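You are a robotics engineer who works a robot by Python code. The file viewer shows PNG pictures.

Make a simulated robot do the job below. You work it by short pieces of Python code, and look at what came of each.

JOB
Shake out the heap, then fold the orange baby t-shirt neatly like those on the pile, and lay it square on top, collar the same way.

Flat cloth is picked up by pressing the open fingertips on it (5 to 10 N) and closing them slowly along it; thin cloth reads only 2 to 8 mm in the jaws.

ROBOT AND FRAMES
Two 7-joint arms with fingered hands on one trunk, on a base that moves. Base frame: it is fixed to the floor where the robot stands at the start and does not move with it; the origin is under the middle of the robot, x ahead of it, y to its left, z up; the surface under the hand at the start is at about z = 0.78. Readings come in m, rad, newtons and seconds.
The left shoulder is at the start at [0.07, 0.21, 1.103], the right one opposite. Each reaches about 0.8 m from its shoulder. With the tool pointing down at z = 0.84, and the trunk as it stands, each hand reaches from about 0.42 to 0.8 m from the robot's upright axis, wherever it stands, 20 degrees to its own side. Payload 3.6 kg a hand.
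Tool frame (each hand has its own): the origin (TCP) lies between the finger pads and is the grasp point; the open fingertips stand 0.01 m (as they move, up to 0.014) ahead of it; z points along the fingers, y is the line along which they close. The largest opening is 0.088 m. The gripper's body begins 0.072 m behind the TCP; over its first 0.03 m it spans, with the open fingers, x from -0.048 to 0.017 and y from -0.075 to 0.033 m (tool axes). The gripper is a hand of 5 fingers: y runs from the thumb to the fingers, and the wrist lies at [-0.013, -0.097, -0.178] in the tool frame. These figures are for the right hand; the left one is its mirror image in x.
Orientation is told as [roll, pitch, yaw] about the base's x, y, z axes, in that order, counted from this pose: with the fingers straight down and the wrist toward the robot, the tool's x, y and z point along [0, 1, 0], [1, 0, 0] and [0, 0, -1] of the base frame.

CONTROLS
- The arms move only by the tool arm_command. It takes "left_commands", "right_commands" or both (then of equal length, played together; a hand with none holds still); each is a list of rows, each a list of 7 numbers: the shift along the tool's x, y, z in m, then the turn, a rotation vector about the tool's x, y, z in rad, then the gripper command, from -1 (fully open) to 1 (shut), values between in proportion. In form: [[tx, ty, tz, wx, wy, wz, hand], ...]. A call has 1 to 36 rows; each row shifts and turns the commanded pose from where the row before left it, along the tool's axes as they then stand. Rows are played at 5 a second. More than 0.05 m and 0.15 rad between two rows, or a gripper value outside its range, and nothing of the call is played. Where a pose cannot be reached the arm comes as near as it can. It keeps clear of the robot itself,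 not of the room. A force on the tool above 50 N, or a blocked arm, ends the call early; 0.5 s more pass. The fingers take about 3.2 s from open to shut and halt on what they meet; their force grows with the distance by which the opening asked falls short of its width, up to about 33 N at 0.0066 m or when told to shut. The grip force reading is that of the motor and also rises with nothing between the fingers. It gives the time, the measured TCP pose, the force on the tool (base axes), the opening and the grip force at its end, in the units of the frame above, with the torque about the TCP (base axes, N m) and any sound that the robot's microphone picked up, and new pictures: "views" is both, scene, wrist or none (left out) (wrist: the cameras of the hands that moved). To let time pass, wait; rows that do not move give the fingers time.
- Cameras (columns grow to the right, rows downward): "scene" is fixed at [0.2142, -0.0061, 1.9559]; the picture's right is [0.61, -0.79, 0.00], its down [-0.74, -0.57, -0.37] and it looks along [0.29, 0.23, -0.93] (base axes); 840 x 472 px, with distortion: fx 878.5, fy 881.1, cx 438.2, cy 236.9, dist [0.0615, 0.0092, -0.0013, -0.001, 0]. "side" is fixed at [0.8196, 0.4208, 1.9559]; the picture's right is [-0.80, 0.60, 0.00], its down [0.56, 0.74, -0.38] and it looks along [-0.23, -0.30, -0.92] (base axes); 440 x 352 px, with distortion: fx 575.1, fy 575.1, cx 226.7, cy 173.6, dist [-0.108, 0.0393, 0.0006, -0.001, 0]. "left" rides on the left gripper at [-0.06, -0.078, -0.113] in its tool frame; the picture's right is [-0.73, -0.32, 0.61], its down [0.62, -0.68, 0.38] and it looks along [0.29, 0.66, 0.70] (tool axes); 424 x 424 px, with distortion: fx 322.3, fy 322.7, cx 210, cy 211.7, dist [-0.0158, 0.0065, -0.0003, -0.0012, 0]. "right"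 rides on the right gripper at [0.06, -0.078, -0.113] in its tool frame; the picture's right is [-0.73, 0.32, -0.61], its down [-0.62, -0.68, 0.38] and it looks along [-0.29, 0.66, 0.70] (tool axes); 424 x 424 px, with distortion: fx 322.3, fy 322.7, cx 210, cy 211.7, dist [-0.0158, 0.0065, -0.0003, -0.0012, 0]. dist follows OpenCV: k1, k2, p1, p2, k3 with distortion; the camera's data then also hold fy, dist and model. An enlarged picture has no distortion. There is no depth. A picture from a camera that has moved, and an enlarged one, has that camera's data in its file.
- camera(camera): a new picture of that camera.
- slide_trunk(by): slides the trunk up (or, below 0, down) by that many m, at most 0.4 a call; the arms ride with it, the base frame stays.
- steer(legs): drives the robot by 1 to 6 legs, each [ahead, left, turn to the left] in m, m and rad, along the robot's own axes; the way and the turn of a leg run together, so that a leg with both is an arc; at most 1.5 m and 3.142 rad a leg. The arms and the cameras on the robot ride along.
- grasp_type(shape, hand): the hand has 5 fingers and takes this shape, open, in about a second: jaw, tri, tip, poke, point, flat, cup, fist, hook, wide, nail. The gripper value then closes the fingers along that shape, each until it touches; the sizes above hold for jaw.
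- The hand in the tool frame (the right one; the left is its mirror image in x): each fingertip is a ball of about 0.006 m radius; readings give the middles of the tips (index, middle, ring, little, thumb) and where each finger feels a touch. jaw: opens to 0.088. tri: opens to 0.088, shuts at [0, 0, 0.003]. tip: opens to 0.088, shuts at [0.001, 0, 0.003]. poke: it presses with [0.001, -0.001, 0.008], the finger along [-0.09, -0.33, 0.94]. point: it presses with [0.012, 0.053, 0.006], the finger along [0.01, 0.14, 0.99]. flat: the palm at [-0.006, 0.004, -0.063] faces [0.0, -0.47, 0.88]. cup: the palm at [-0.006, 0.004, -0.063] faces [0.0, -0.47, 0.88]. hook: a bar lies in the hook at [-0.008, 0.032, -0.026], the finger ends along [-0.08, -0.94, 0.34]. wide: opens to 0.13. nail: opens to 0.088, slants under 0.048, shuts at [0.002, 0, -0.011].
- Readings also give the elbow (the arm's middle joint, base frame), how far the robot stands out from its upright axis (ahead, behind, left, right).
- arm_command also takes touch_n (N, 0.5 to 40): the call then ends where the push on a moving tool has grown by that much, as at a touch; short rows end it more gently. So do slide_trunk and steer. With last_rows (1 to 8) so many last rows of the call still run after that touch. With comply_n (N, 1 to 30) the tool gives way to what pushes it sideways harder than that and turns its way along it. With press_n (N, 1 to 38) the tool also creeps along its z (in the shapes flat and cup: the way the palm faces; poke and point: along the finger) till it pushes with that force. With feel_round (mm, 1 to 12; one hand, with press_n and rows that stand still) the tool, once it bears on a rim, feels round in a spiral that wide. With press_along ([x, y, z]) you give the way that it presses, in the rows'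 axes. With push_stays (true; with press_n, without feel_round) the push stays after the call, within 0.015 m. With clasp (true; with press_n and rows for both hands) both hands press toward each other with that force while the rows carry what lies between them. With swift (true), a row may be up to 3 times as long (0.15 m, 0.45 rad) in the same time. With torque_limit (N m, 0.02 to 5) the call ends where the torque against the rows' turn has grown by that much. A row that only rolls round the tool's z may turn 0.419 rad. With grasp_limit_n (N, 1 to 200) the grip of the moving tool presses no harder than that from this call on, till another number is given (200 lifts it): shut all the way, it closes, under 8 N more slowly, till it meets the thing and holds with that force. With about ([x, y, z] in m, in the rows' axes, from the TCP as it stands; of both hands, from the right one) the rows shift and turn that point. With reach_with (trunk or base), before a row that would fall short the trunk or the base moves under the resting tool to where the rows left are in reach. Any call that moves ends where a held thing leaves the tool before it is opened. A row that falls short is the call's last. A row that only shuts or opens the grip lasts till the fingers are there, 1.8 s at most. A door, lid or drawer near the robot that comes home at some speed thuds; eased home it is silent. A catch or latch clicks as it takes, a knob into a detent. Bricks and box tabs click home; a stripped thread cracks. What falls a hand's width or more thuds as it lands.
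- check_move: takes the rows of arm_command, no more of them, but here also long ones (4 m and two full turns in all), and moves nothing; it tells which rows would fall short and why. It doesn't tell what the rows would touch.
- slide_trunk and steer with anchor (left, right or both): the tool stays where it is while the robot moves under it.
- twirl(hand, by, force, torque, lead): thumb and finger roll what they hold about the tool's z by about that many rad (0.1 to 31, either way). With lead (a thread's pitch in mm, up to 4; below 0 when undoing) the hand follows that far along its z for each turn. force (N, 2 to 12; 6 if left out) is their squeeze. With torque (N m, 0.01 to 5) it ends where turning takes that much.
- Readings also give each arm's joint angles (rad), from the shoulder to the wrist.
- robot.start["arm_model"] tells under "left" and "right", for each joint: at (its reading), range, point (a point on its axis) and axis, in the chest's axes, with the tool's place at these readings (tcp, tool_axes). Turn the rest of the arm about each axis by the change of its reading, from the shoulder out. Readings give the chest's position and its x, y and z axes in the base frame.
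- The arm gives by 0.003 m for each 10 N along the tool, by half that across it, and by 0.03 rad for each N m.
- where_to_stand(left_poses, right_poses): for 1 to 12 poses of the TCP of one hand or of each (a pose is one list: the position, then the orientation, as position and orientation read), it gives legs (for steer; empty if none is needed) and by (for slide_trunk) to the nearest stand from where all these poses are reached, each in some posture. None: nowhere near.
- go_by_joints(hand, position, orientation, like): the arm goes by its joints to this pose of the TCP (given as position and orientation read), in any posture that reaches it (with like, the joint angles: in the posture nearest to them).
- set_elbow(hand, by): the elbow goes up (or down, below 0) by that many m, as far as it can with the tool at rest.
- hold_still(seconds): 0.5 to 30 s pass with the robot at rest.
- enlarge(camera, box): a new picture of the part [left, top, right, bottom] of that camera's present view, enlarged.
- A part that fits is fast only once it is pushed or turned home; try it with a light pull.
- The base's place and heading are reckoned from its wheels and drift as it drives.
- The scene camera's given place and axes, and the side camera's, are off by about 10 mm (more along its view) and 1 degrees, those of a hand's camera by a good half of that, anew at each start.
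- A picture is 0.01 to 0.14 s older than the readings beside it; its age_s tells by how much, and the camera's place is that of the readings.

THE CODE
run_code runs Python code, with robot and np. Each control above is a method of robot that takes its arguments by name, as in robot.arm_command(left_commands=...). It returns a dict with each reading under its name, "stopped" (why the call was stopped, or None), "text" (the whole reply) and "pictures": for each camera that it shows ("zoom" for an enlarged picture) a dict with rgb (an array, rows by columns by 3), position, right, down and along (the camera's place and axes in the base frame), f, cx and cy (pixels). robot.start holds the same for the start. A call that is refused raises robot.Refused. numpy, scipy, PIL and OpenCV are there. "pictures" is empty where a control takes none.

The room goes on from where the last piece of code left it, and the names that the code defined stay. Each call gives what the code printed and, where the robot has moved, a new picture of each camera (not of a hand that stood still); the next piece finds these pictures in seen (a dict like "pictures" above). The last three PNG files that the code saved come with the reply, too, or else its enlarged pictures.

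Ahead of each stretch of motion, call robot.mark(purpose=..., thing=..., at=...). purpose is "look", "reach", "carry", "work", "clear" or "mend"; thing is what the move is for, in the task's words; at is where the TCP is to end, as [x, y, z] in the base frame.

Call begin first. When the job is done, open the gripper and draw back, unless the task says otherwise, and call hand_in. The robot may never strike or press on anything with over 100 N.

Request:
begin()

```text
The code runs in /workdir/runs/start0.
time: 0.0
left_position: [0.423, 0.3802, 1.0007]
left_orientation: [-0.002, 0.002, 0.0]
left_ft_force: [0.0, 0.0, 0.0]
left_wrist_torque: [0.0, 0.0, 0.0]
left_width: 0.0876
left_gripper_force: 0.1
left_shape: jaw
left_fingertips: [[-0.0052, 0.0489, 0.002], [0.0092, 0.0496, 0.0036], [0.0237, 0.0512, 0.0001], [0.0361, 0.0476, -0.0158], [-0.0003, -0.0495, 0.0009]]
left_joint angles: [-0.967, 1.477, 1.279, 2.208, 1.37, -1.302, 0.569]
left_elbow: [0.074, 0.518, 1.095]
right_position: [0.5721, -0.0954, 1.0565]
right_orientation: [0.0, 0.002, -0.002]
right_ft_force: [0.0, 0.0, 0.0]
right_wrist_torque: [0.0, 0.0, 0.0]
right_width: 0.0876
right_gripper_force: 0.1
right_shape: jaw
right_fingertips: [[0.0054, 0.0487, 0.0011], [-0.0095, 0.0501, 0.004], [-0.0229, 0.0497, 0.0005], [-0.0361, 0.0484, -0.0162], [0.0, -0.0499, 0.0012]]
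right_joint angles: [2.178, 0.548, -1.957, 1.714, 1.475, -1.175, 1.194]
right_elbow: [0.303, -0.347, 1.251]
trunk travel left (down, up): [-0.638, 0.302]
robot x, y, heading: [-0.0029, -0.0006, -0.0]
stands out: [0.64, 0.27, 0.58, 0.42]
chest position: [0.0025, 0.0011, 1.1025]
chest axes: [[1.0, 0.0, -0.0023], [0.0, 1.0, -0.001], [0.0023, 0.001, 1.0]]
at 0 s; pictures: scene, right, left, side
```

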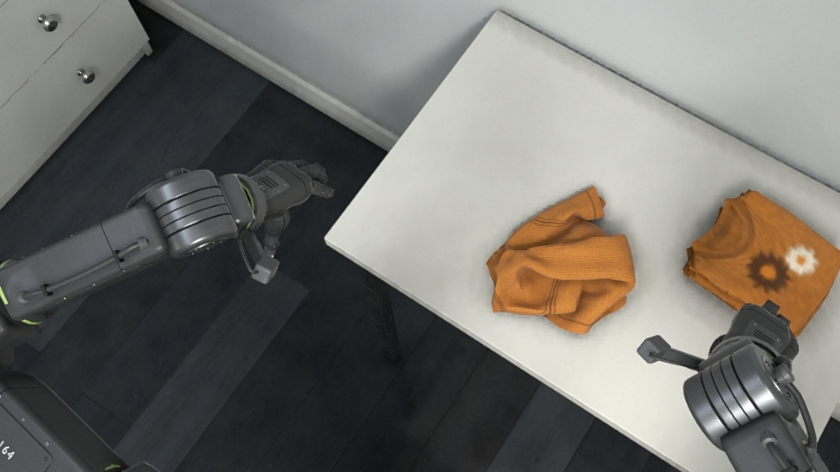

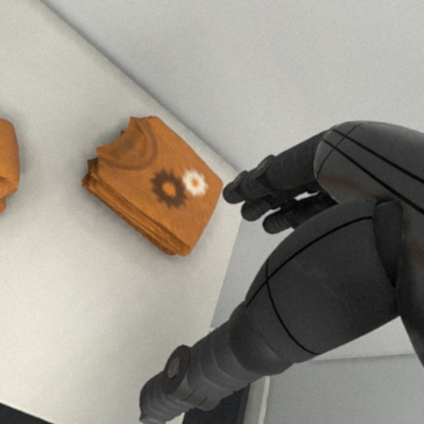

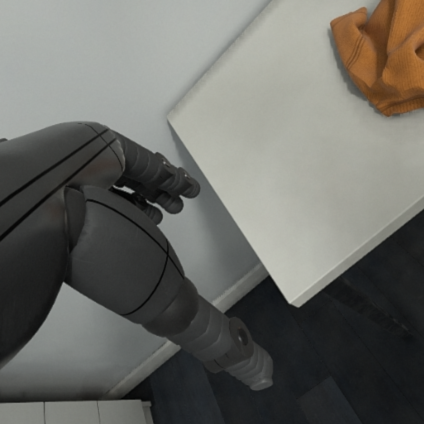

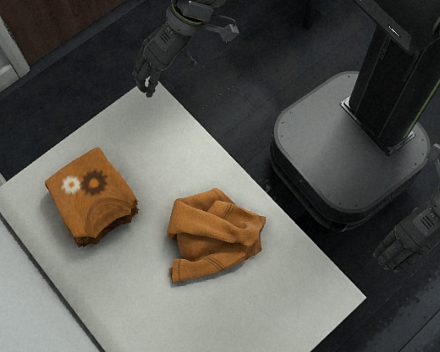

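```python
import numpy as np, cv2
from PIL import Image
print(robot.start.keys())
for k,v in robot.start['pictures'].items():
    print(k,{a:(b if a!='rgb' else b.shape) for a,b in v.items()})
r=robot.enlarge(camera='scene',box=[470,160,660,350])
z=r['pictures']['zoom']; Image.fromarray(z['rgb']).save('z1.png'); print({a:(b if a!='rgb' else b.shape) for a,b in z.items()})
r=robot.enlarge(camera='scene',box=[660,170,840,350])
z=r['pictures']['zoom']; Image.fromarray(z['rgb']).save('z2.png')
r=robot.enlarge(camera='side',box=[30,130,290,300])
z=r['pictures']['zoom']; Image.fromarray(z['rgb']).save('z3.png')
print(robot.start['arm_model'])
```

```text
dict_keys(['stopped', 'text', 'time', 'left_position', 'left_orientation', 'left_ft_force', 'left_wrist_torque', 'left_width', 'left_gripper_force', 'left_shape', 'left_fingertips', 'left_joint angles', 'left_elbow', 'right_position', 'right_orientation', 'right_ft_force', 'right_wrist_torque', 'right_width', 'right_gripper_force', 'right_shape', 'right_fingertips', 'right_joint angles', 'right_elbow', 'trunk travel left (down, up)', 'robot x, y, heading', 'stands out', 'chest position', 'chest axes', 'pictures', 'arm_model'])
scene {'position': array([ 0.2142, -0.0061,  1.9559]), 'right': array([ 0.6104, -0.7921,  0.    ]), 'down': array([-0.7355, -0.5668, -0.3712]), 'along': array([ 0.294 ,  0.2266, -0.9285]), 'f': 878.5, 'cx': 438.2, 'cy': 236.9, 'fy': 881.1, 'dist': array([ 0.0615,  0.0092, -0.0013, -0.001 ,  0.    ]), 'model': 'radial', 'age_s': 0.087, 'rgb': (472, 840, 3)}
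right {'position': array([ 0.4944, -0.0357,  1.17  ]), 'right': array([ 0.3234, -0.7265,  0.6064]), 'down': array([-0.6818, -0.6232, -0.383 ]), 'along': array([ 0.6562, -0.2895, -0.6969]), 'f': 322.3, 'cx': 210.0, 'cy': 211.7, 'fy': 322.7, 'dist': array([-0.0158,  0.0065, -0.0003, -0.0012,  0.    ]), 'model': 'radial', 'age_s': 0.024, 'rgb': (424, 424, 3)}
left {'position': array([0.3459, 0.3199, 1.1148]), 'right': array([-0.3219, -0.7273, -0.6062]), 'down': array([-0.683 ,  0.6218, -0.3834]), 'along': array([ 0.6557,  0.2906, -0.6969]), 'f': 322.3, 'cx': 210.0, 'cy': 211.7, 'fy': 322.7, 'dist': array([-0.0158,  0.0065, -0.0003, -0.0012,  0.    ]), 'model': 'radial', 'age_s': 0.026, 'rgb': (424, 424, 3)}
side {'position': array([0.8196, 0.4208, 1.9559]), 'right': array([-0.7987,  0.6018,  0.    ]), 'down': array([ 0.5565,  0.7386, -0.3805]), 'along': array([-0.229 , -0.3039, -0.9248]), 'f': 575.1, 'cx': 226.7, 'cy': 173.6, 'fy': 575.1, 'dist': array([-0.108 ,  0.0393,  0.0006, -0.001 ,  0.    ]), 'model': 'radial', 'age_s': 0.073, 'rgb': (352, 440, 3)}
{'position': array([ 0.2142, -0.0061,  1.9559]), 'right': array([ 0.6104, -0.7921,  0.    ]), 'down': array([-0.7355, -0.5668, -0.3712]), 'along': array([ 0.294 ,  0.2266, -0.9285]), 'f': 2201.9, 'cx': 103.1, 'cy': 191.9, 'age_s': 0.087, 'rgb': (475, 840, 3)}
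{'left': {'at': [-0.96639, 1.4762, 1.27968, 2.20819, 1.37096, -1.30219, 0.56968], 'range': [[-1.15192, 2.96706], [-0.40143, 2.56563], [-2.56563, 2.56563], [0.03491, 2.51327], [-2.86234, 2.86234], [-1.41372, 1.41372], [-3.00197, 3.00197]], 'point': [[0.0675, 0.1412, 0.0004], [0.0675, 0.2092, 0.0005], [0.0603, 0.3008, -0.0044], [0.0712, 0.5172, -0.0067], [0.1611, 0.4936, 0.0234], [0.3209, 0.3906, 0.0786], [0.3542, 0.3907, 0.0348]], 'axis': [[0.0, -1.0, -0.001], [0.5702, 0.0008, -0.8215], [0.0777, -0.9956, 0.0529], [0.3114, -0.0262, -0.9499], [-0.8074, 0.5199, -0.279], [-0.4294, -0.842, -0.3266], [-0.6044, -0.0008, 0.7967]], 'slides': [False, False, False, False, False, False, False], 'tcp': [0.4184, 0.3782, -0.0989], 'tool_axes': [[-0.0004, 1.0, 0.0007], [1.0, 0.0004, 0.0033], [0.0033, 0.0007, -1.0]]}, 'right': {'at': [2.17887, 0.54751, -1.95634, 1.71339, 1.47463, -1.17496, 1.19398], 'range': [[-1.15192, 2.96706], [-0.40143, 2.56563], [-2.56563, 2.56563], [0.03491, 2.51327], [-2.86234, 2.86234], [-1.41372, 1.41372], [-3.00197, 3.00197]], 'point': [[0.0675, -0.1435, 0.0002], [0.0675, -0.2114, 0.0001], [0.1319, -0.2594, 0.0451], [0.2999, -0.3482, 0.1492], [0.3697, -0.2801, 0.1538], [0.4697, -0.1104, 0.134], [0.5029, -0.1103, 0.0902]], 'axis': [[0.0, -1.0, -0.001], [0.5732, 0.0008, -0.8194], [0.6996, -0.5211, 0.4889], [-0.3707, 0.3202, 0.8718], [0.5053, 0.8572, -0.0999], [0.7401, -0.3708, 0.561], [0.6043, 0.0007, -0.7967]], 'slides': [False, False, False, False, False, False, False], 'tcp': [0.5672, -0.0975, -0.0435], 'tool_axes': [[0.002, 1.0, 0.0024], [1.0, -0.0021, 0.0031], [0.0031, 0.0024, -1.0]]}}
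at 0 s; pictures: z1.png, z2.png, z3.png
```

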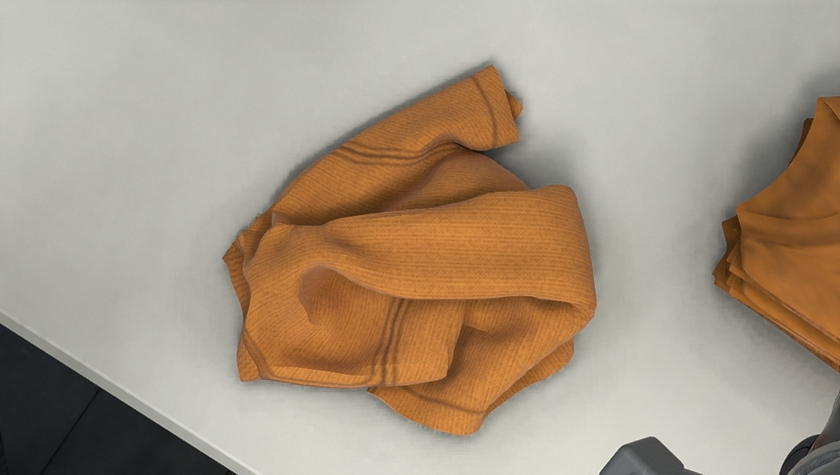

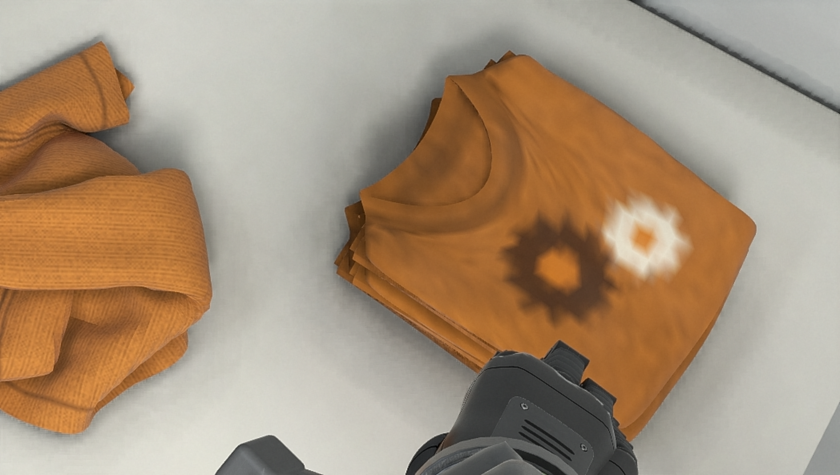

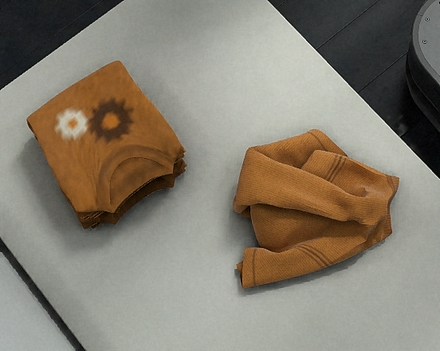

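```python
from scipy.spatial.transform import Rotation as Rot
def camR(c): return np.array([c['right'],c['down'],c['along']],float)
def Kd(c):
    K=np.array([[c['f'],0,c['cx']],[0,c.get('fy',c['f']),c['cy']],[0,0,1.]])
    return K,np.array(c.get('dist',np.zeros(5)),float)
def proj(c,P):
    P=np.atleast_2d(np.array(P,float)); Q=(P-c['position'])@camR(c).T
    K,d=Kd(c); x=Q[:,0]/Q[:,2]; y=Q[:,1]/Q[:,2]; r2=x*x+y*y
    rad=1+d[0]*r2+d[1]*r2**2+d[4]*r2**3
    xd=x*rad+2*d[2]*x*y+d[3]*(r2+2*x*x); yd=y*rad+d[2]*(r2+2*y*y)+2*d[3]*x*y
    uv=np.c_[K[0,0]*xd+K[0,2],K[1,1]*yd+K[1,2]]
    uv[Q[:,2]<=0]=-1e4
    return uv
def ray(c,uv):
    K,d=Kd(c); p=cv2.undistortPoints(np.array(uv,float).reshape(-1,1,2),K,d).reshape(-1,2)
    v=np.c_[p,np.ones(len(p))]@camR(c); return v/np.linalg.norm(v,axis=1,keepdims=True)
def onz(c,uv,z=0.78):
    v=ray(c,uv); t=(z-c['position'][2])/v[:,2]; return c['position']+v*t[:,None]
def tri(obs):
    A=np.zeros((3,3));b=np.zeros(3)
    for c,uv in obs:
        v=ray(c,[uv])[0]; M=np.eye(3)-np.outer(v,v); A+=M; b+=M@c['position']
    p=np.linalg.solve(A,b)
    return p,[np.round(np.linalg.norm((np.eye(3)-np.outer(ray(c,[uv])[0],ray(c,[uv])[0]))@(p-c['position'])),4) for c,uv in obs]
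def topdown(c,z=0.78,x0=0.3,x1=1.0,y0=-0.45,y1=0.55,res=0.001,grid=0.05,fn=None):
    xs=np.arange(x1,x0,-res); ys=np.arange(y1,y0,-res)
    X,Y=np.meshgrid(xs,ys,indexing='ij')
    uv=proj(c,np.c_[X.ravel(),Y.ravel(),np.full(X.size,z)]).astype(np.float32)
    im=cv2.remap(np.ascontiguousarray(c['rgb']),uv[:,0].reshape(X.shape),uv[:,1].reshape(X.shape),cv2.INTER_CUBIC)
    if grid:
        ov=im.copy()
        for x in np.arange(np.ceil(x0/grid-1e-6)*grid,x1,grid):
            r=int(round((x1-x)/res)); cv2.line(ov,(0,r),(im.shape[1],r),(0,120,255),1)
        for y in np.arange(np.ceil(y0/grid-1e-6)*grid,y1,grid):
            q=int(round((y1-y)/res)); cv2.line(ov,(q,0),(q,im.shape[0]),(0,120,255),1)
        im=cv2.addWeighted(im,0.72,ov,0.28,0)
        for x in np.arange(np.ceil(x0/grid-1e-6)*grid,x1,grid):
            r=int(round((x1-x)/res)); cv2.putText(im,'%.2f'%x,(2,r-2),0,0.38,(255,0,0),1)
        for y in np.arange(np.ceil(y0/grid-1e-6)*grid,y1,grid):
            q=int(round((y1-y)/res)); cv2.putText(im,'%.2f'%y,(q+1,12),0,0.38,(255,0,0),1)
    if fn: Image.fromarray(im).save(fn)
    return im
S=robot.start['pictures']
topdown(S['scene'],fn='t1.png'); topdown(S['side'],fn='t2.png')
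print(onz(S['scene'],[[325,240],[497,11],[675,470]]))
print(onz(S['side'],[[366,297],[147,78]]))
print(onz(S['left'],[[297,306],[167,118]]))
print(tri([(S['scene'],[325,240]),(S['side'],[366,297]),(S['left'],[297,306])]))
print(tri([(S['scene'],[497,11]),(S['left'],[167,118])]))
print('white flower',tri([(S['scene'],[801,260]),(S['side'],[70,185]),(S['right'],[194,183])]))
print('brown flower',tri([(S['scene'],[768,272]),(S['side'],[93,183]),(S['right'],[168,188])]))
```

```text
[[ 0.48339111  0.40683859  0.78      ]
 [ 0.95076742  0.44285407  0.78      ]
 [ 0.5169133  -0.1600489   0.78      ]]
[[ 0.464709    0.42530596  0.78      ]
 [ 0.53179901 -0.27704131  0.78      ]]
[[0.47252194 0.41475109 0.78      ]
 [0.94118221 0.45720066 0.78      ]]
(array([0.47360706, 0.41507713, 0.78368361]), [np.float64(0.013), np.float64(0.0126), np.float64(0.0026)])
(array([0.96020433, 0.45512698, 0.76703632]), [np.float64(0.0068), np.float64(0.0068)])
white flower (array([ 0.82693373, -0.13044385,  0.8431961 ]), [np.float64(0.0117), np.float64(0.01), np.float64(0.0018)])
brown flower (array([ 0.78538599, -0.10346897,  0.84469063]), [np.float64(0.0122), np.float64(0.0093), np.float64(0.0031)])
at 0 s; pictures: t1.png, t2.png
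```

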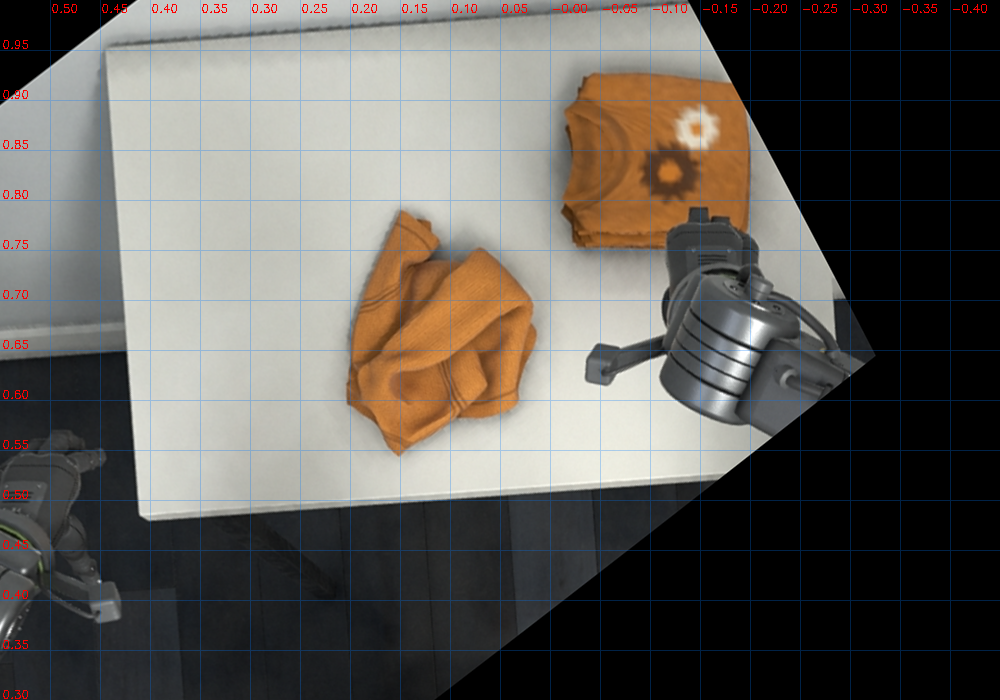

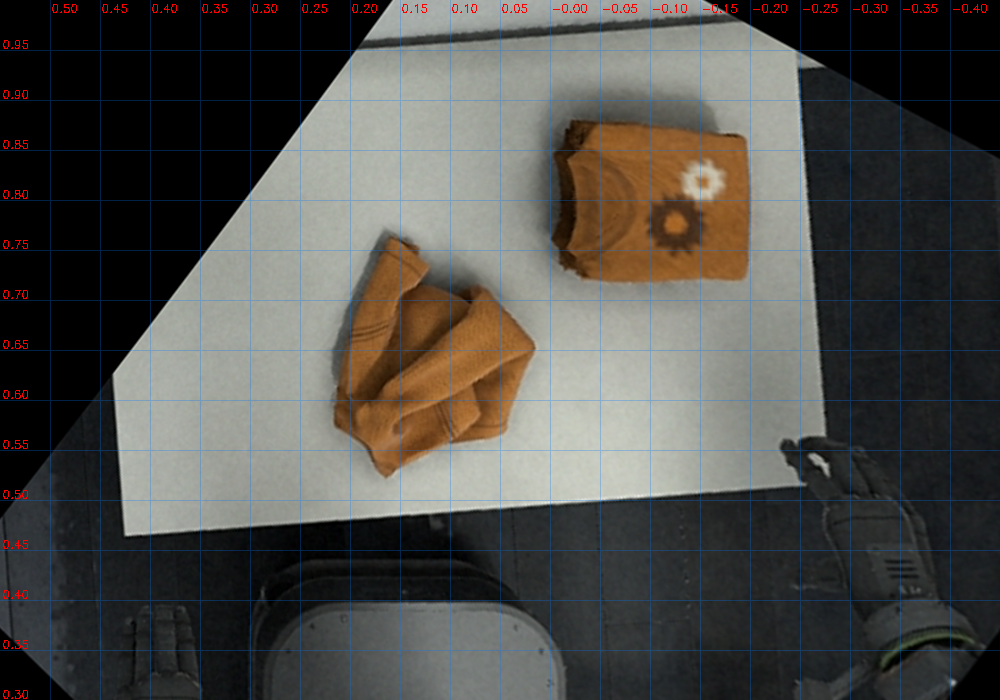

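```python
def zoom(cam,box,fn,up=None):
    r=robot.enlarge(camera=cam,box=[int(b) for b in box]); z=r['pictures']['zoom']
    im=Image.fromarray(z['rgb'])
    if up: im=im.resize((int(im.width*up),int(im.height*up)),Image.LANCZOS)
    im.save(fn); return z
z1=zoom('scene',[475,230,615,340],'z1.png',1.5)
z2=zoom('side',[160,180,275,290],'z2.png',2)
z3=zoom('right',[70,105,235,265],'z3.png',2)
```

```text
at 0 s; pictures: z1.png, z2.png, z3.png
```

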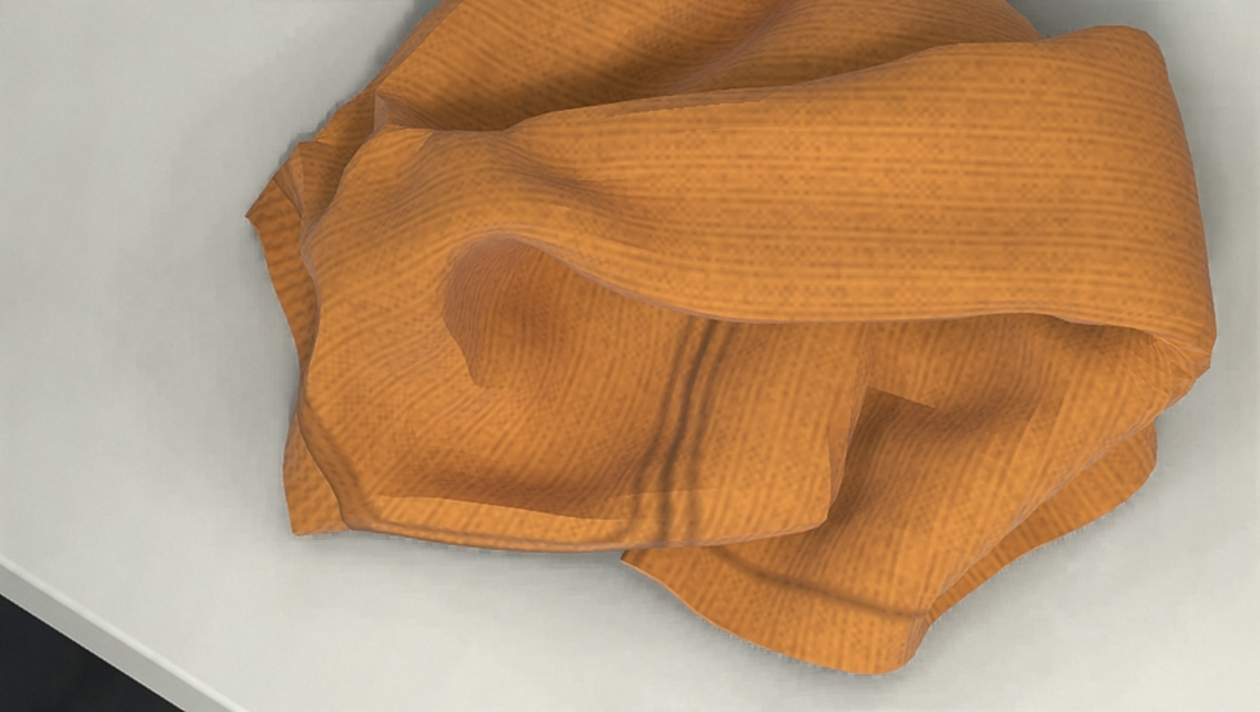

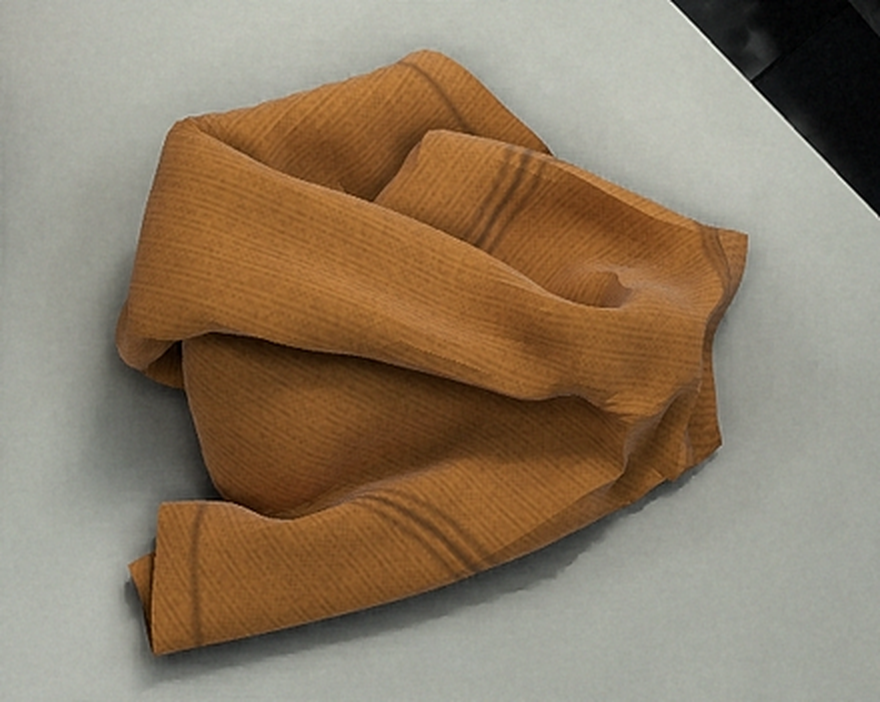

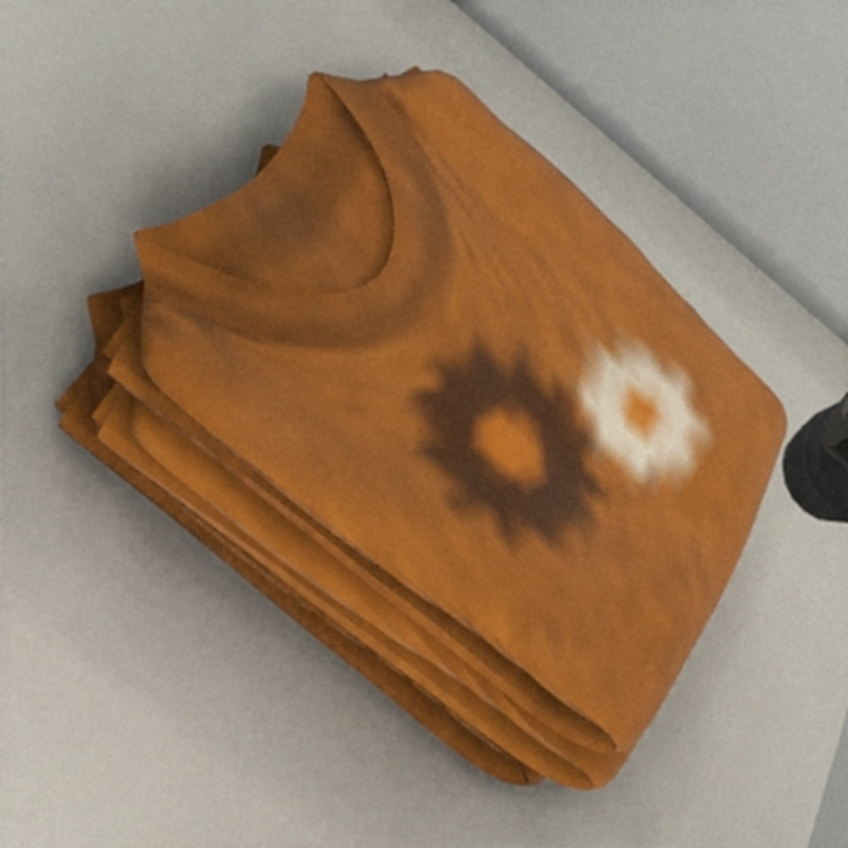

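```python
R0=np.array([[0,1,0],[1,0,0],[0,0,-1.]]).T
def Rof(o): return Rot.from_euler('xyz',o).as_matrix()@R0
def oof(R): return Rot.from_matrix(R@R0.T).as_euler('xyz')
def tips(st,h):
    return np.array(st[h+'_position'])+np.array(st[h+'_fingertips'])@Rof(st[h+'_orientation']).T
st=robot.start
def zoom_tips(cam,h,st,fn,half=35,up=1.5,cal=None):
    T=tips(st,h); c=S[cam]; uv=proj(c,T); m=uv.mean(0)
    H,W=c['rgb'].shape[:2]
    box=[max(0,m[0]-half),max(0,m[1]-half),min(W,m[0]+half),min(H,m[1]+half)]
    r=robot.enlarge(camera=cam,box=[int(b) for b in box]); z=r['pictures']['zoom']
    im=np.array(Image.fromarray(z['rgb']).resize((int(z['rgb'].shape[1]*up),int(z['rgb'].shape[0]*up)),Image.LANCZOS))
    im=(255*(im/255.)**0.6).astype(np.uint8)
    q=(proj(z,T)+0.5)*up-0.5
    for i,p in enumerate(q): cv2.circle(im,(int(p[0]),int(p[1])),3,(255,0,0),-1); cv2.putText(im,'imrlt'[i],(int(p[0])+4,int(p[1])),0,0.5,(255,0,0),1)
    Image.fromarray(im).save(fn); print(cam,h,np.round(q,1).tolist(),z['f'])
    return z
za=zoom_tips('scene','left',st,'z1.png',half=55)
zb=zoom_tips('side','right',st,'z2.png',half=40,up=2)
zc=zoom_tips('side','left',st,'z3.png',half=40,up=2)
```

```text
scene left [[778.7, 341.3], [723.0, 299.0], [666.6, 241.4], [589.7, 180.3], [399.1, 719.8]] 3806.8
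side right [[419.5, 476.0], [376.3, 437.0], [340.2, 383.1], [298.4, 293.6], [790.3, 216.4]] 2479.0
side left [[307.2, 341.2], [352.0, 402.1], [400.6, 460.6], [479.2, 481.6], [684.1, 73.1]] 2461.1
at 0 s; pictures: z1.png, z2.png, z3.png
```

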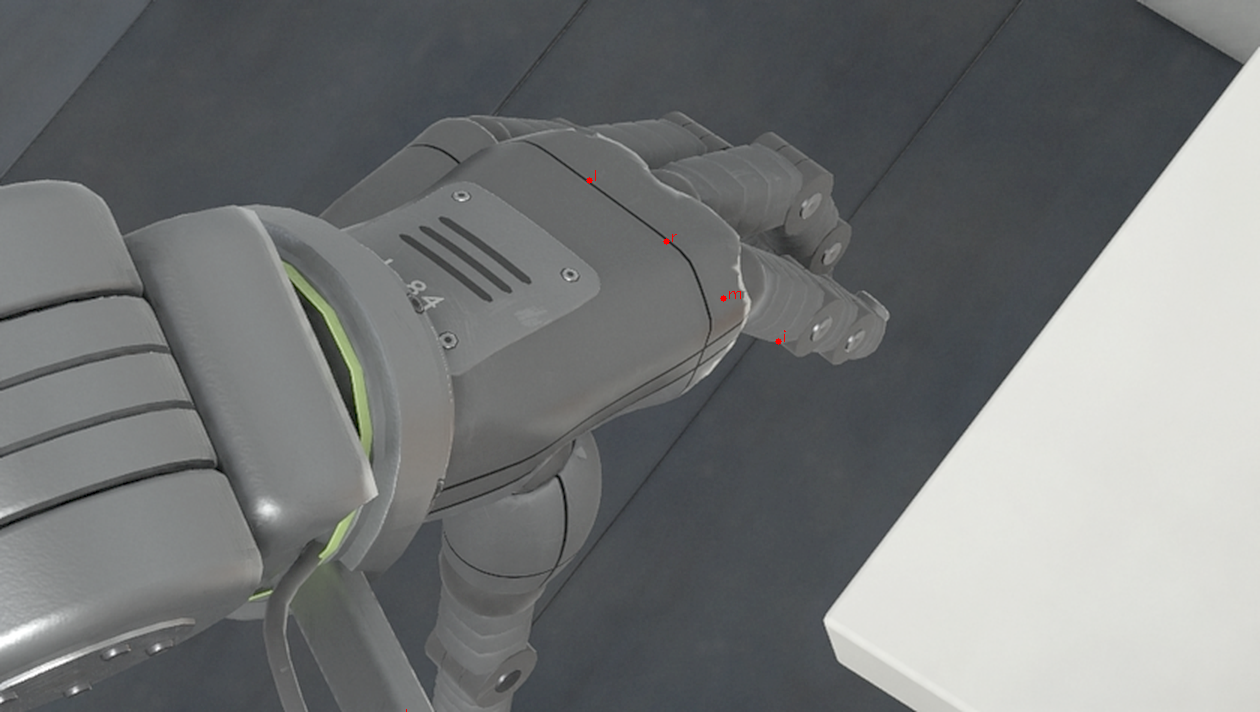

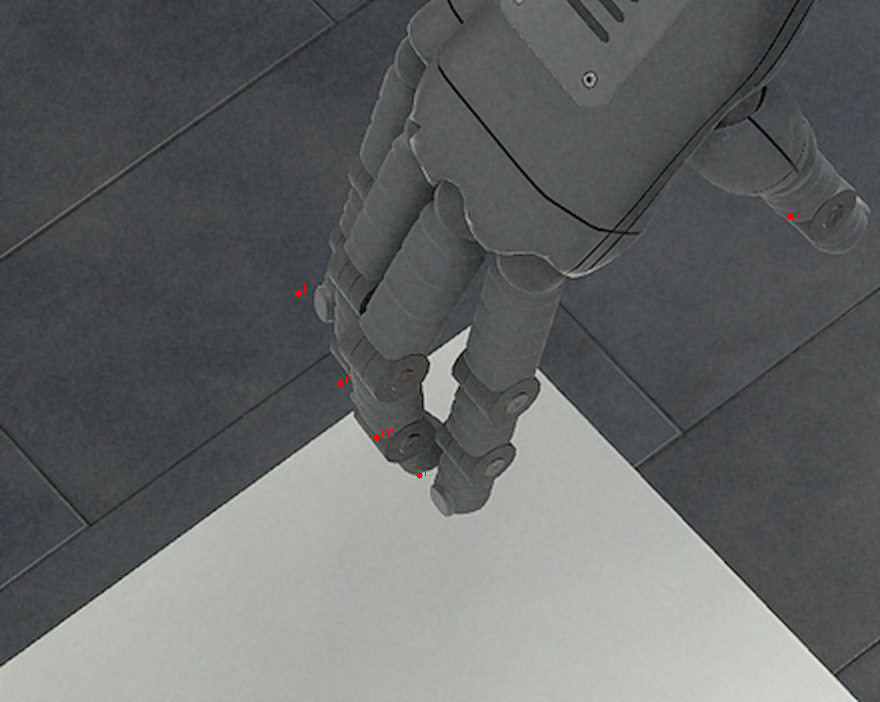

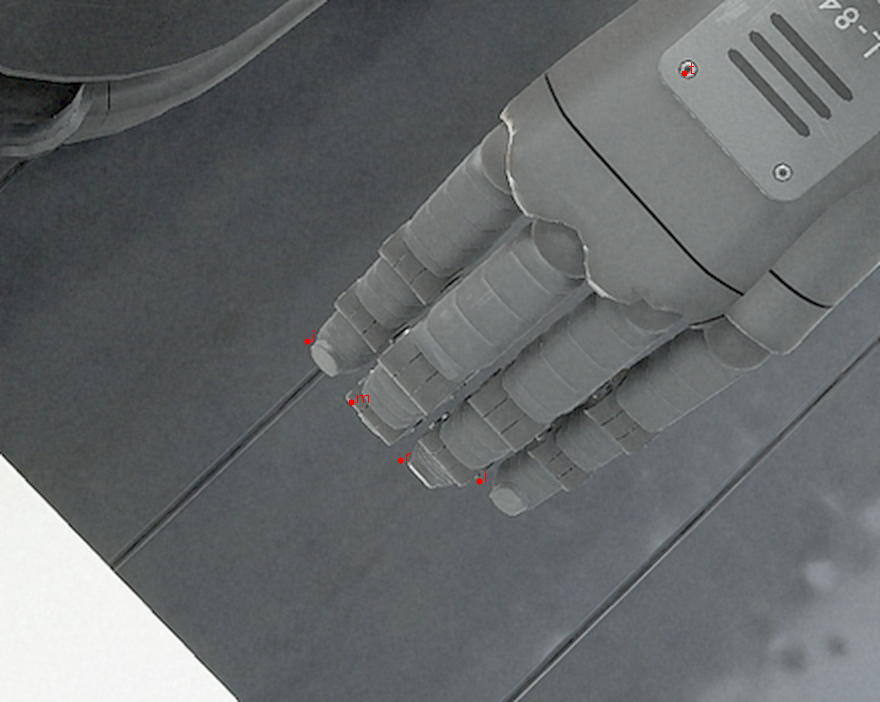

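```python
def mont(items,fn,size=420,cols=3,gam=0.8):
    tiles=[];zs=[]
    for cam,(u,v),half in items:
        H,W=S[cam]['rgb'].shape[:2]
        box=[max(0,u-half),max(0,v-half),min(W,u+half),min(H,v+half)]
        z=robot.enlarge(camera=cam,box=[int(b) for b in box])['pictures']['zoom']
        im=z['rgb']; h,w=im.shape[:2]; s=min(h,w)
        oy,ox=(h-s)//2,(w-s)//2
        t=cv2.resize(im[oy:oy+s,ox:ox+s],(size,size),interpolation=cv2.INTER_CUBIC); k=size/s
        zz=dict(z); zz['f']=z['f']*k; zz['cx']=(z['cx']-ox+0.5)*k-0.5; zz['cy']=(z['cy']-oy+0.5)*k-0.5; zz['cam']=cam; zz['rgb']=t
        t=(255*(t/255.)**gam).astype(np.uint8).copy()
        cv2.putText(t,'%d %s'%(len(zs),cam),(4,14),0,0.5,(255,0,0),1)
        tiles.append(t); zs.append(zz)
    while len(tiles)%cols: tiles.append(np.zeros_like(tiles[0]))
    Image.fromarray(np.vstack([np.hstack(tiles[i:i+cols]) for i in range(0,len(tiles),cols)])).save(fn)
    for i,zz in enumerate(zs): zz['off']=np.array([(i%cols)*size,(i//cols)*size])
    return zs
M1=mont([('scene',(325,240),25),('side',(366,297),20),('left',(297,300),25),('scene',(497,25),25),('left',(167,118),25),('side',(147,82),20)],'m1.png')
M2=mont([('scene',(785,266),40),('side',(82,184),28),('right',(180,186),35),('scene',(597,200),25),('side',(176,271),20),('left',(350,25),25)],'m2.png')
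M3=mont([('right',(250,205),50),('right',(160,390),34),('left',(175,195),50),('left',(255,370),40),('right',(245,170),30),('scene',(300,200),55)],'m3.png',gam=0.6)
```

```text
at 0 s; pictures: m1.png, m2.png, m3.png
```

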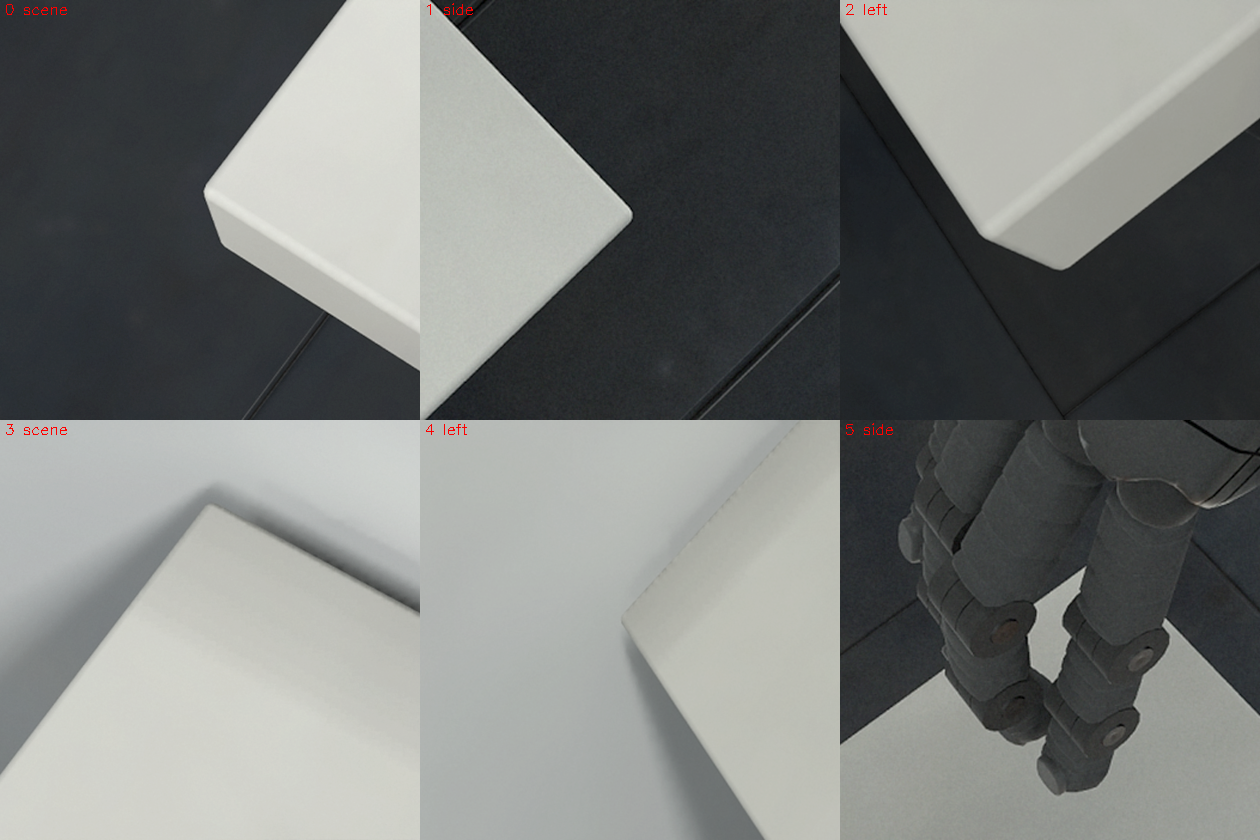

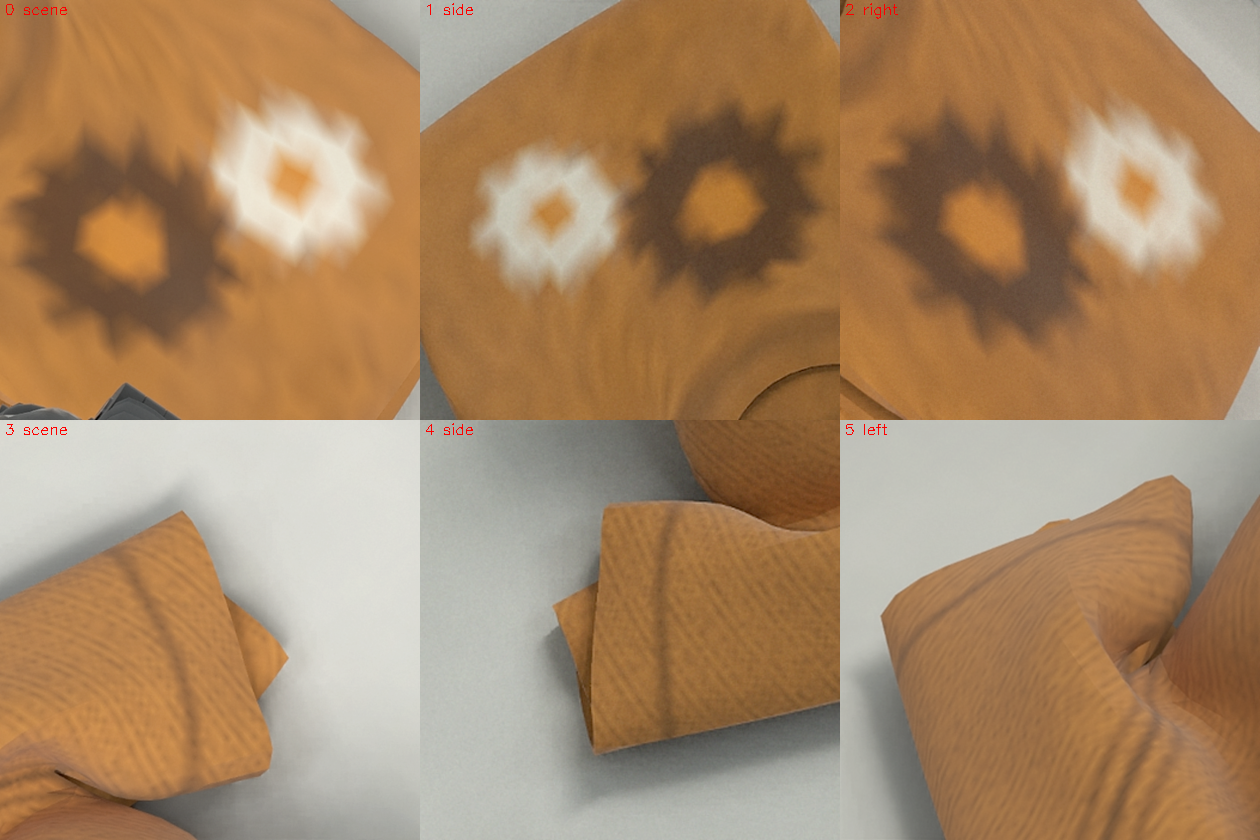

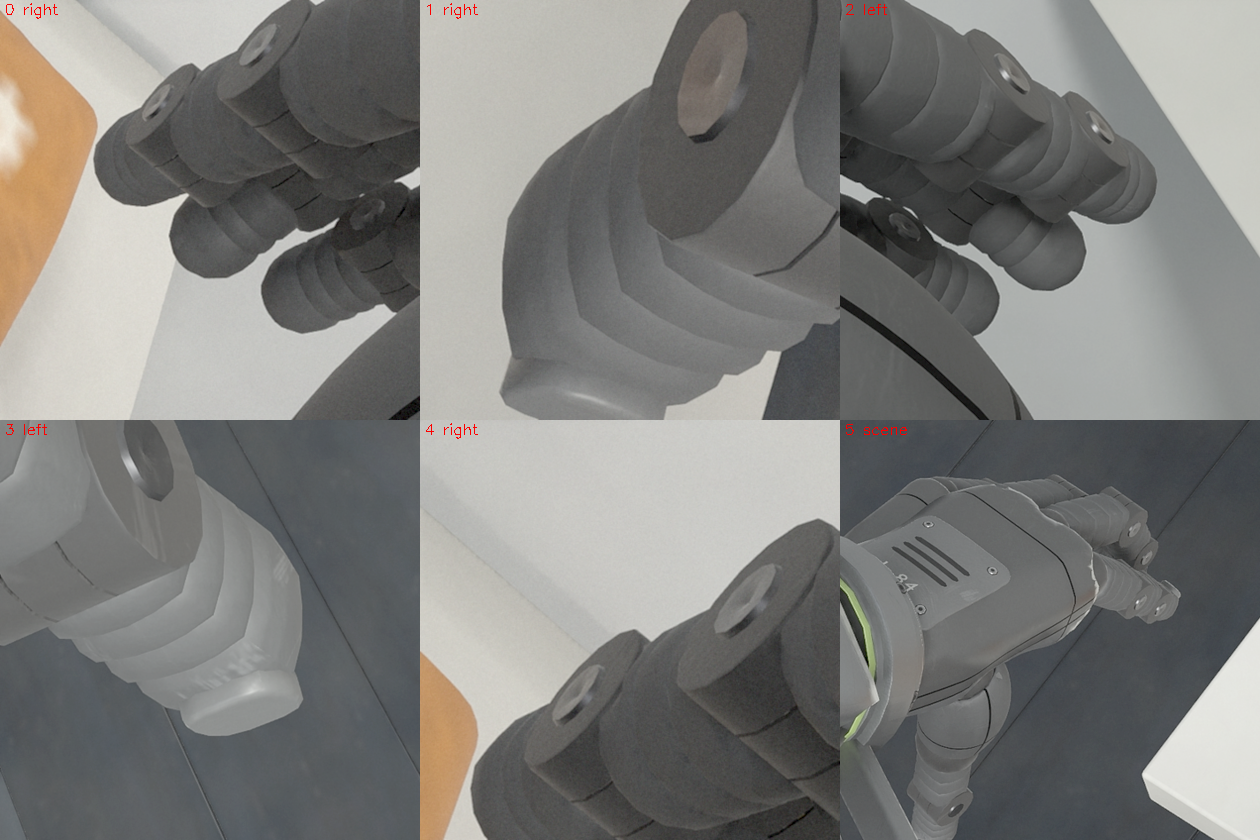

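```python
from scipy.optimize import least_squares
def ob(M,i,uv): z=M[i]; p=np.array(uv,float)-z['off']; return (z['cam'],z,p)
def obz(cam,z,uv,up): return (cam,z,(np.array(uv,float)+0.5)/up-0.5)
TL=tips(st,'left'); TR=tips(st,'right')
# known points: (obs, P, sigma m)
KN=[(obz('scene',za,(860,335),1.5),TL[0],0.002),
    (obz('side',zb,(460,488),2),TR[0],0.002),(obz('side',zb,(838,228),2),TR[4],0.003),(obz('side',zb,(418,452),2),TR[1],0.002),
    (obz('side',zc,(336,350),2),TL[0],0.002),(obz('side',zc,(515,490),2),TL[3],0.002),
    (ob(M3,0,(138,162)),TR[0],0.001),(ob(M3,0,(214,235)),TR[1],0.001),(ob(M3,0,(304,291)),TR[2],0.001),
    (ob(M3,2,(1114,181)),TL[0],0.001),(ob(M3,2,(1042,247)),TL[1],0.001),(ob(M3,2,(957,297)),TL[2],0.001)]
UN={'cNL':[ob(M1,0,(205,191)),ob(M1,1,(633,214)),ob(M1,2,(983,233))],
    'cFL':[ob(M1,3,(209,504)),ob(M1,4,(622,620))],
    'wf':[ob(M2,0,(292,180)),ob(M2,1,(552,214)),ob(M2,2,(1137,188))],
    'bf':[ob(M2,0,(124,241)),ob(M2,1,(720,203)),ob(M2,2,(985,232))],
    's1':[ob(M2,3,(183,511)),ob(M2,4,(597,754)),ob(M2,5,(881,615))],
    's2':[ob(M2,3,(288,657)),ob(M2,4,(553,606))],
    'cNR':[ob(M1,5,(1100,553))]}
CAL={k:np.zeros(6) for k in ['scene','side','left','right']}
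def fix(c,cam,cal=None):
    p=(cal or CAL)[cam]; R=camR(c); d=dict(c)
    d['position']=np.array(c['position'])+R.T@p[:3]
    R2=Rot.from_rotvec(p[3:]).as_matrix()@R
    d['right'],d['down'],d['along']=R2; return d
ONTABLE=['cNL','cFL','cNR']; ZT=[0.78,0.004]
def bundle():
    cams=list(CAL); names=list(UN)
    x0=np.concatenate([CAL[c] for c in cams]+[tri([(fix(o[1],o[0]),o[2]) for o in UN[n]])[0] if len(UN[n])>1 else onz(UN[n][0][1],[UN[n][0][2]])[0] for n in names]+[[0.78]])
    def res(x,verbose=False):
        cal={c:x[6*i:6*i+6] for i,c in enumerate(cams)}; out=[]
        for c in cams:
            s=1 if c in('scene','side') else 0.55
            out+=list(cal[c][:3]/(np.array([0.006,0.006,0.012])*s))+list(cal[c][3:]/(0.012*s))
        def e(o,P):
            c=fix(o[1],o[0],cal); Q=camR(c)@(P-c['position']); return (proj(c,P)[0]-o[2])/c['f']*Q[2]
        for o,P,s in KN:
            out+=list(e(o,P)/s)
            if verbose: print('K',o[0],np.round(e(o,P)*1000,1))
        for j,n in enumerate(names):
            P=x[24+3*j:27+3*j]
            for o in UN[n]: out+=list(e(o,P)/0.001)
            if verbose: print(n,np.round(P,4),[np.round(e(o,P)*1000,1).tolist() for o in UN[n]])
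            if n in ONTABLE: out.append((P[2]-x[-1])/0.001)
        out.append((x[-1]-ZT[0])/ZT[1])
        return np.array(out)
    s=least_squares(res,x0); res(s.x,True)
    for i,c in enumerate(cams): CAL[c]=s.x[6*i:6*i+6]; print(c,np.round(CAL[c],4))
    print('zt',s.x[-1])
bundle()
a=topdown(fix(S['scene'],'scene'),z=0.79,x0=0.45,x1=0.98,y0=-0.3,y1=0.47,res=0.0007,fn='t1.png')
b=topdown(fix(S['side'],'side'),z=0.79,x0=0.45,x1=0.98,y0=-0.3,y1=0.47,res=0.0007,fn='t2.png')
```

```text
K scene [ 0.6 -1.2]
K side [ 0.1 -0.3]
K side [-1.9 -0.1]
K side [-0.1 -0.9]
K side [ 1.1 -0.5]
K side [-0.3 -0.4]
K right [0.8 0. ]
K right [-0.3  0.2]
K right [-0.8  0. ]
K left [-0.3  0.3]
K left [0.5 0.5]
K left [-0.2 -0. ]
cNL [0.4711 0.4211 0.7811] [[0.1, 0.1], [-0.1, 0.2], [0.1, 0.2]]
cFL [0.9377 0.4572 0.7808] [[-0.3, -0.1], [0.1, -0.3]]
wf [ 0.8256 -0.1291  0.8404] [[0.1, -0.2], [0.1, -0.0], [-0.1, 0.1]]
bf [ 0.7859 -0.1041  0.838 ] [[0.2, 0.3], [0.3, 0.3], [0.2, -0.2]]
s1 [0.7714 0.1584 0.7919] [[-0.4, 0.2], [-0.4, -0.0], [-0.1, -0.1]]
s2 [0.7611 0.1286 0.7893] [[0.0, -0.0], [0.0, 0.0]]
cNR [ 0.5245 -0.286   0.7809] [[0.0, -0.0]]
scene [-0.001  -0.0009 -0.008   0.0034  0.0125  0.0011]
side [-0.002  -0.0025 -0.004   0.0009  0.0056  0.0001]
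left [ 0.001   0.0062 -0.0062 -0.0008 -0.003  -0.0001]
right [-0.002   0.0013  0.0065 -0.0005  0.0009 -0.0013]
zt 0.7809108512596616
at 0 s; pictures: t1.png, t2.png
```

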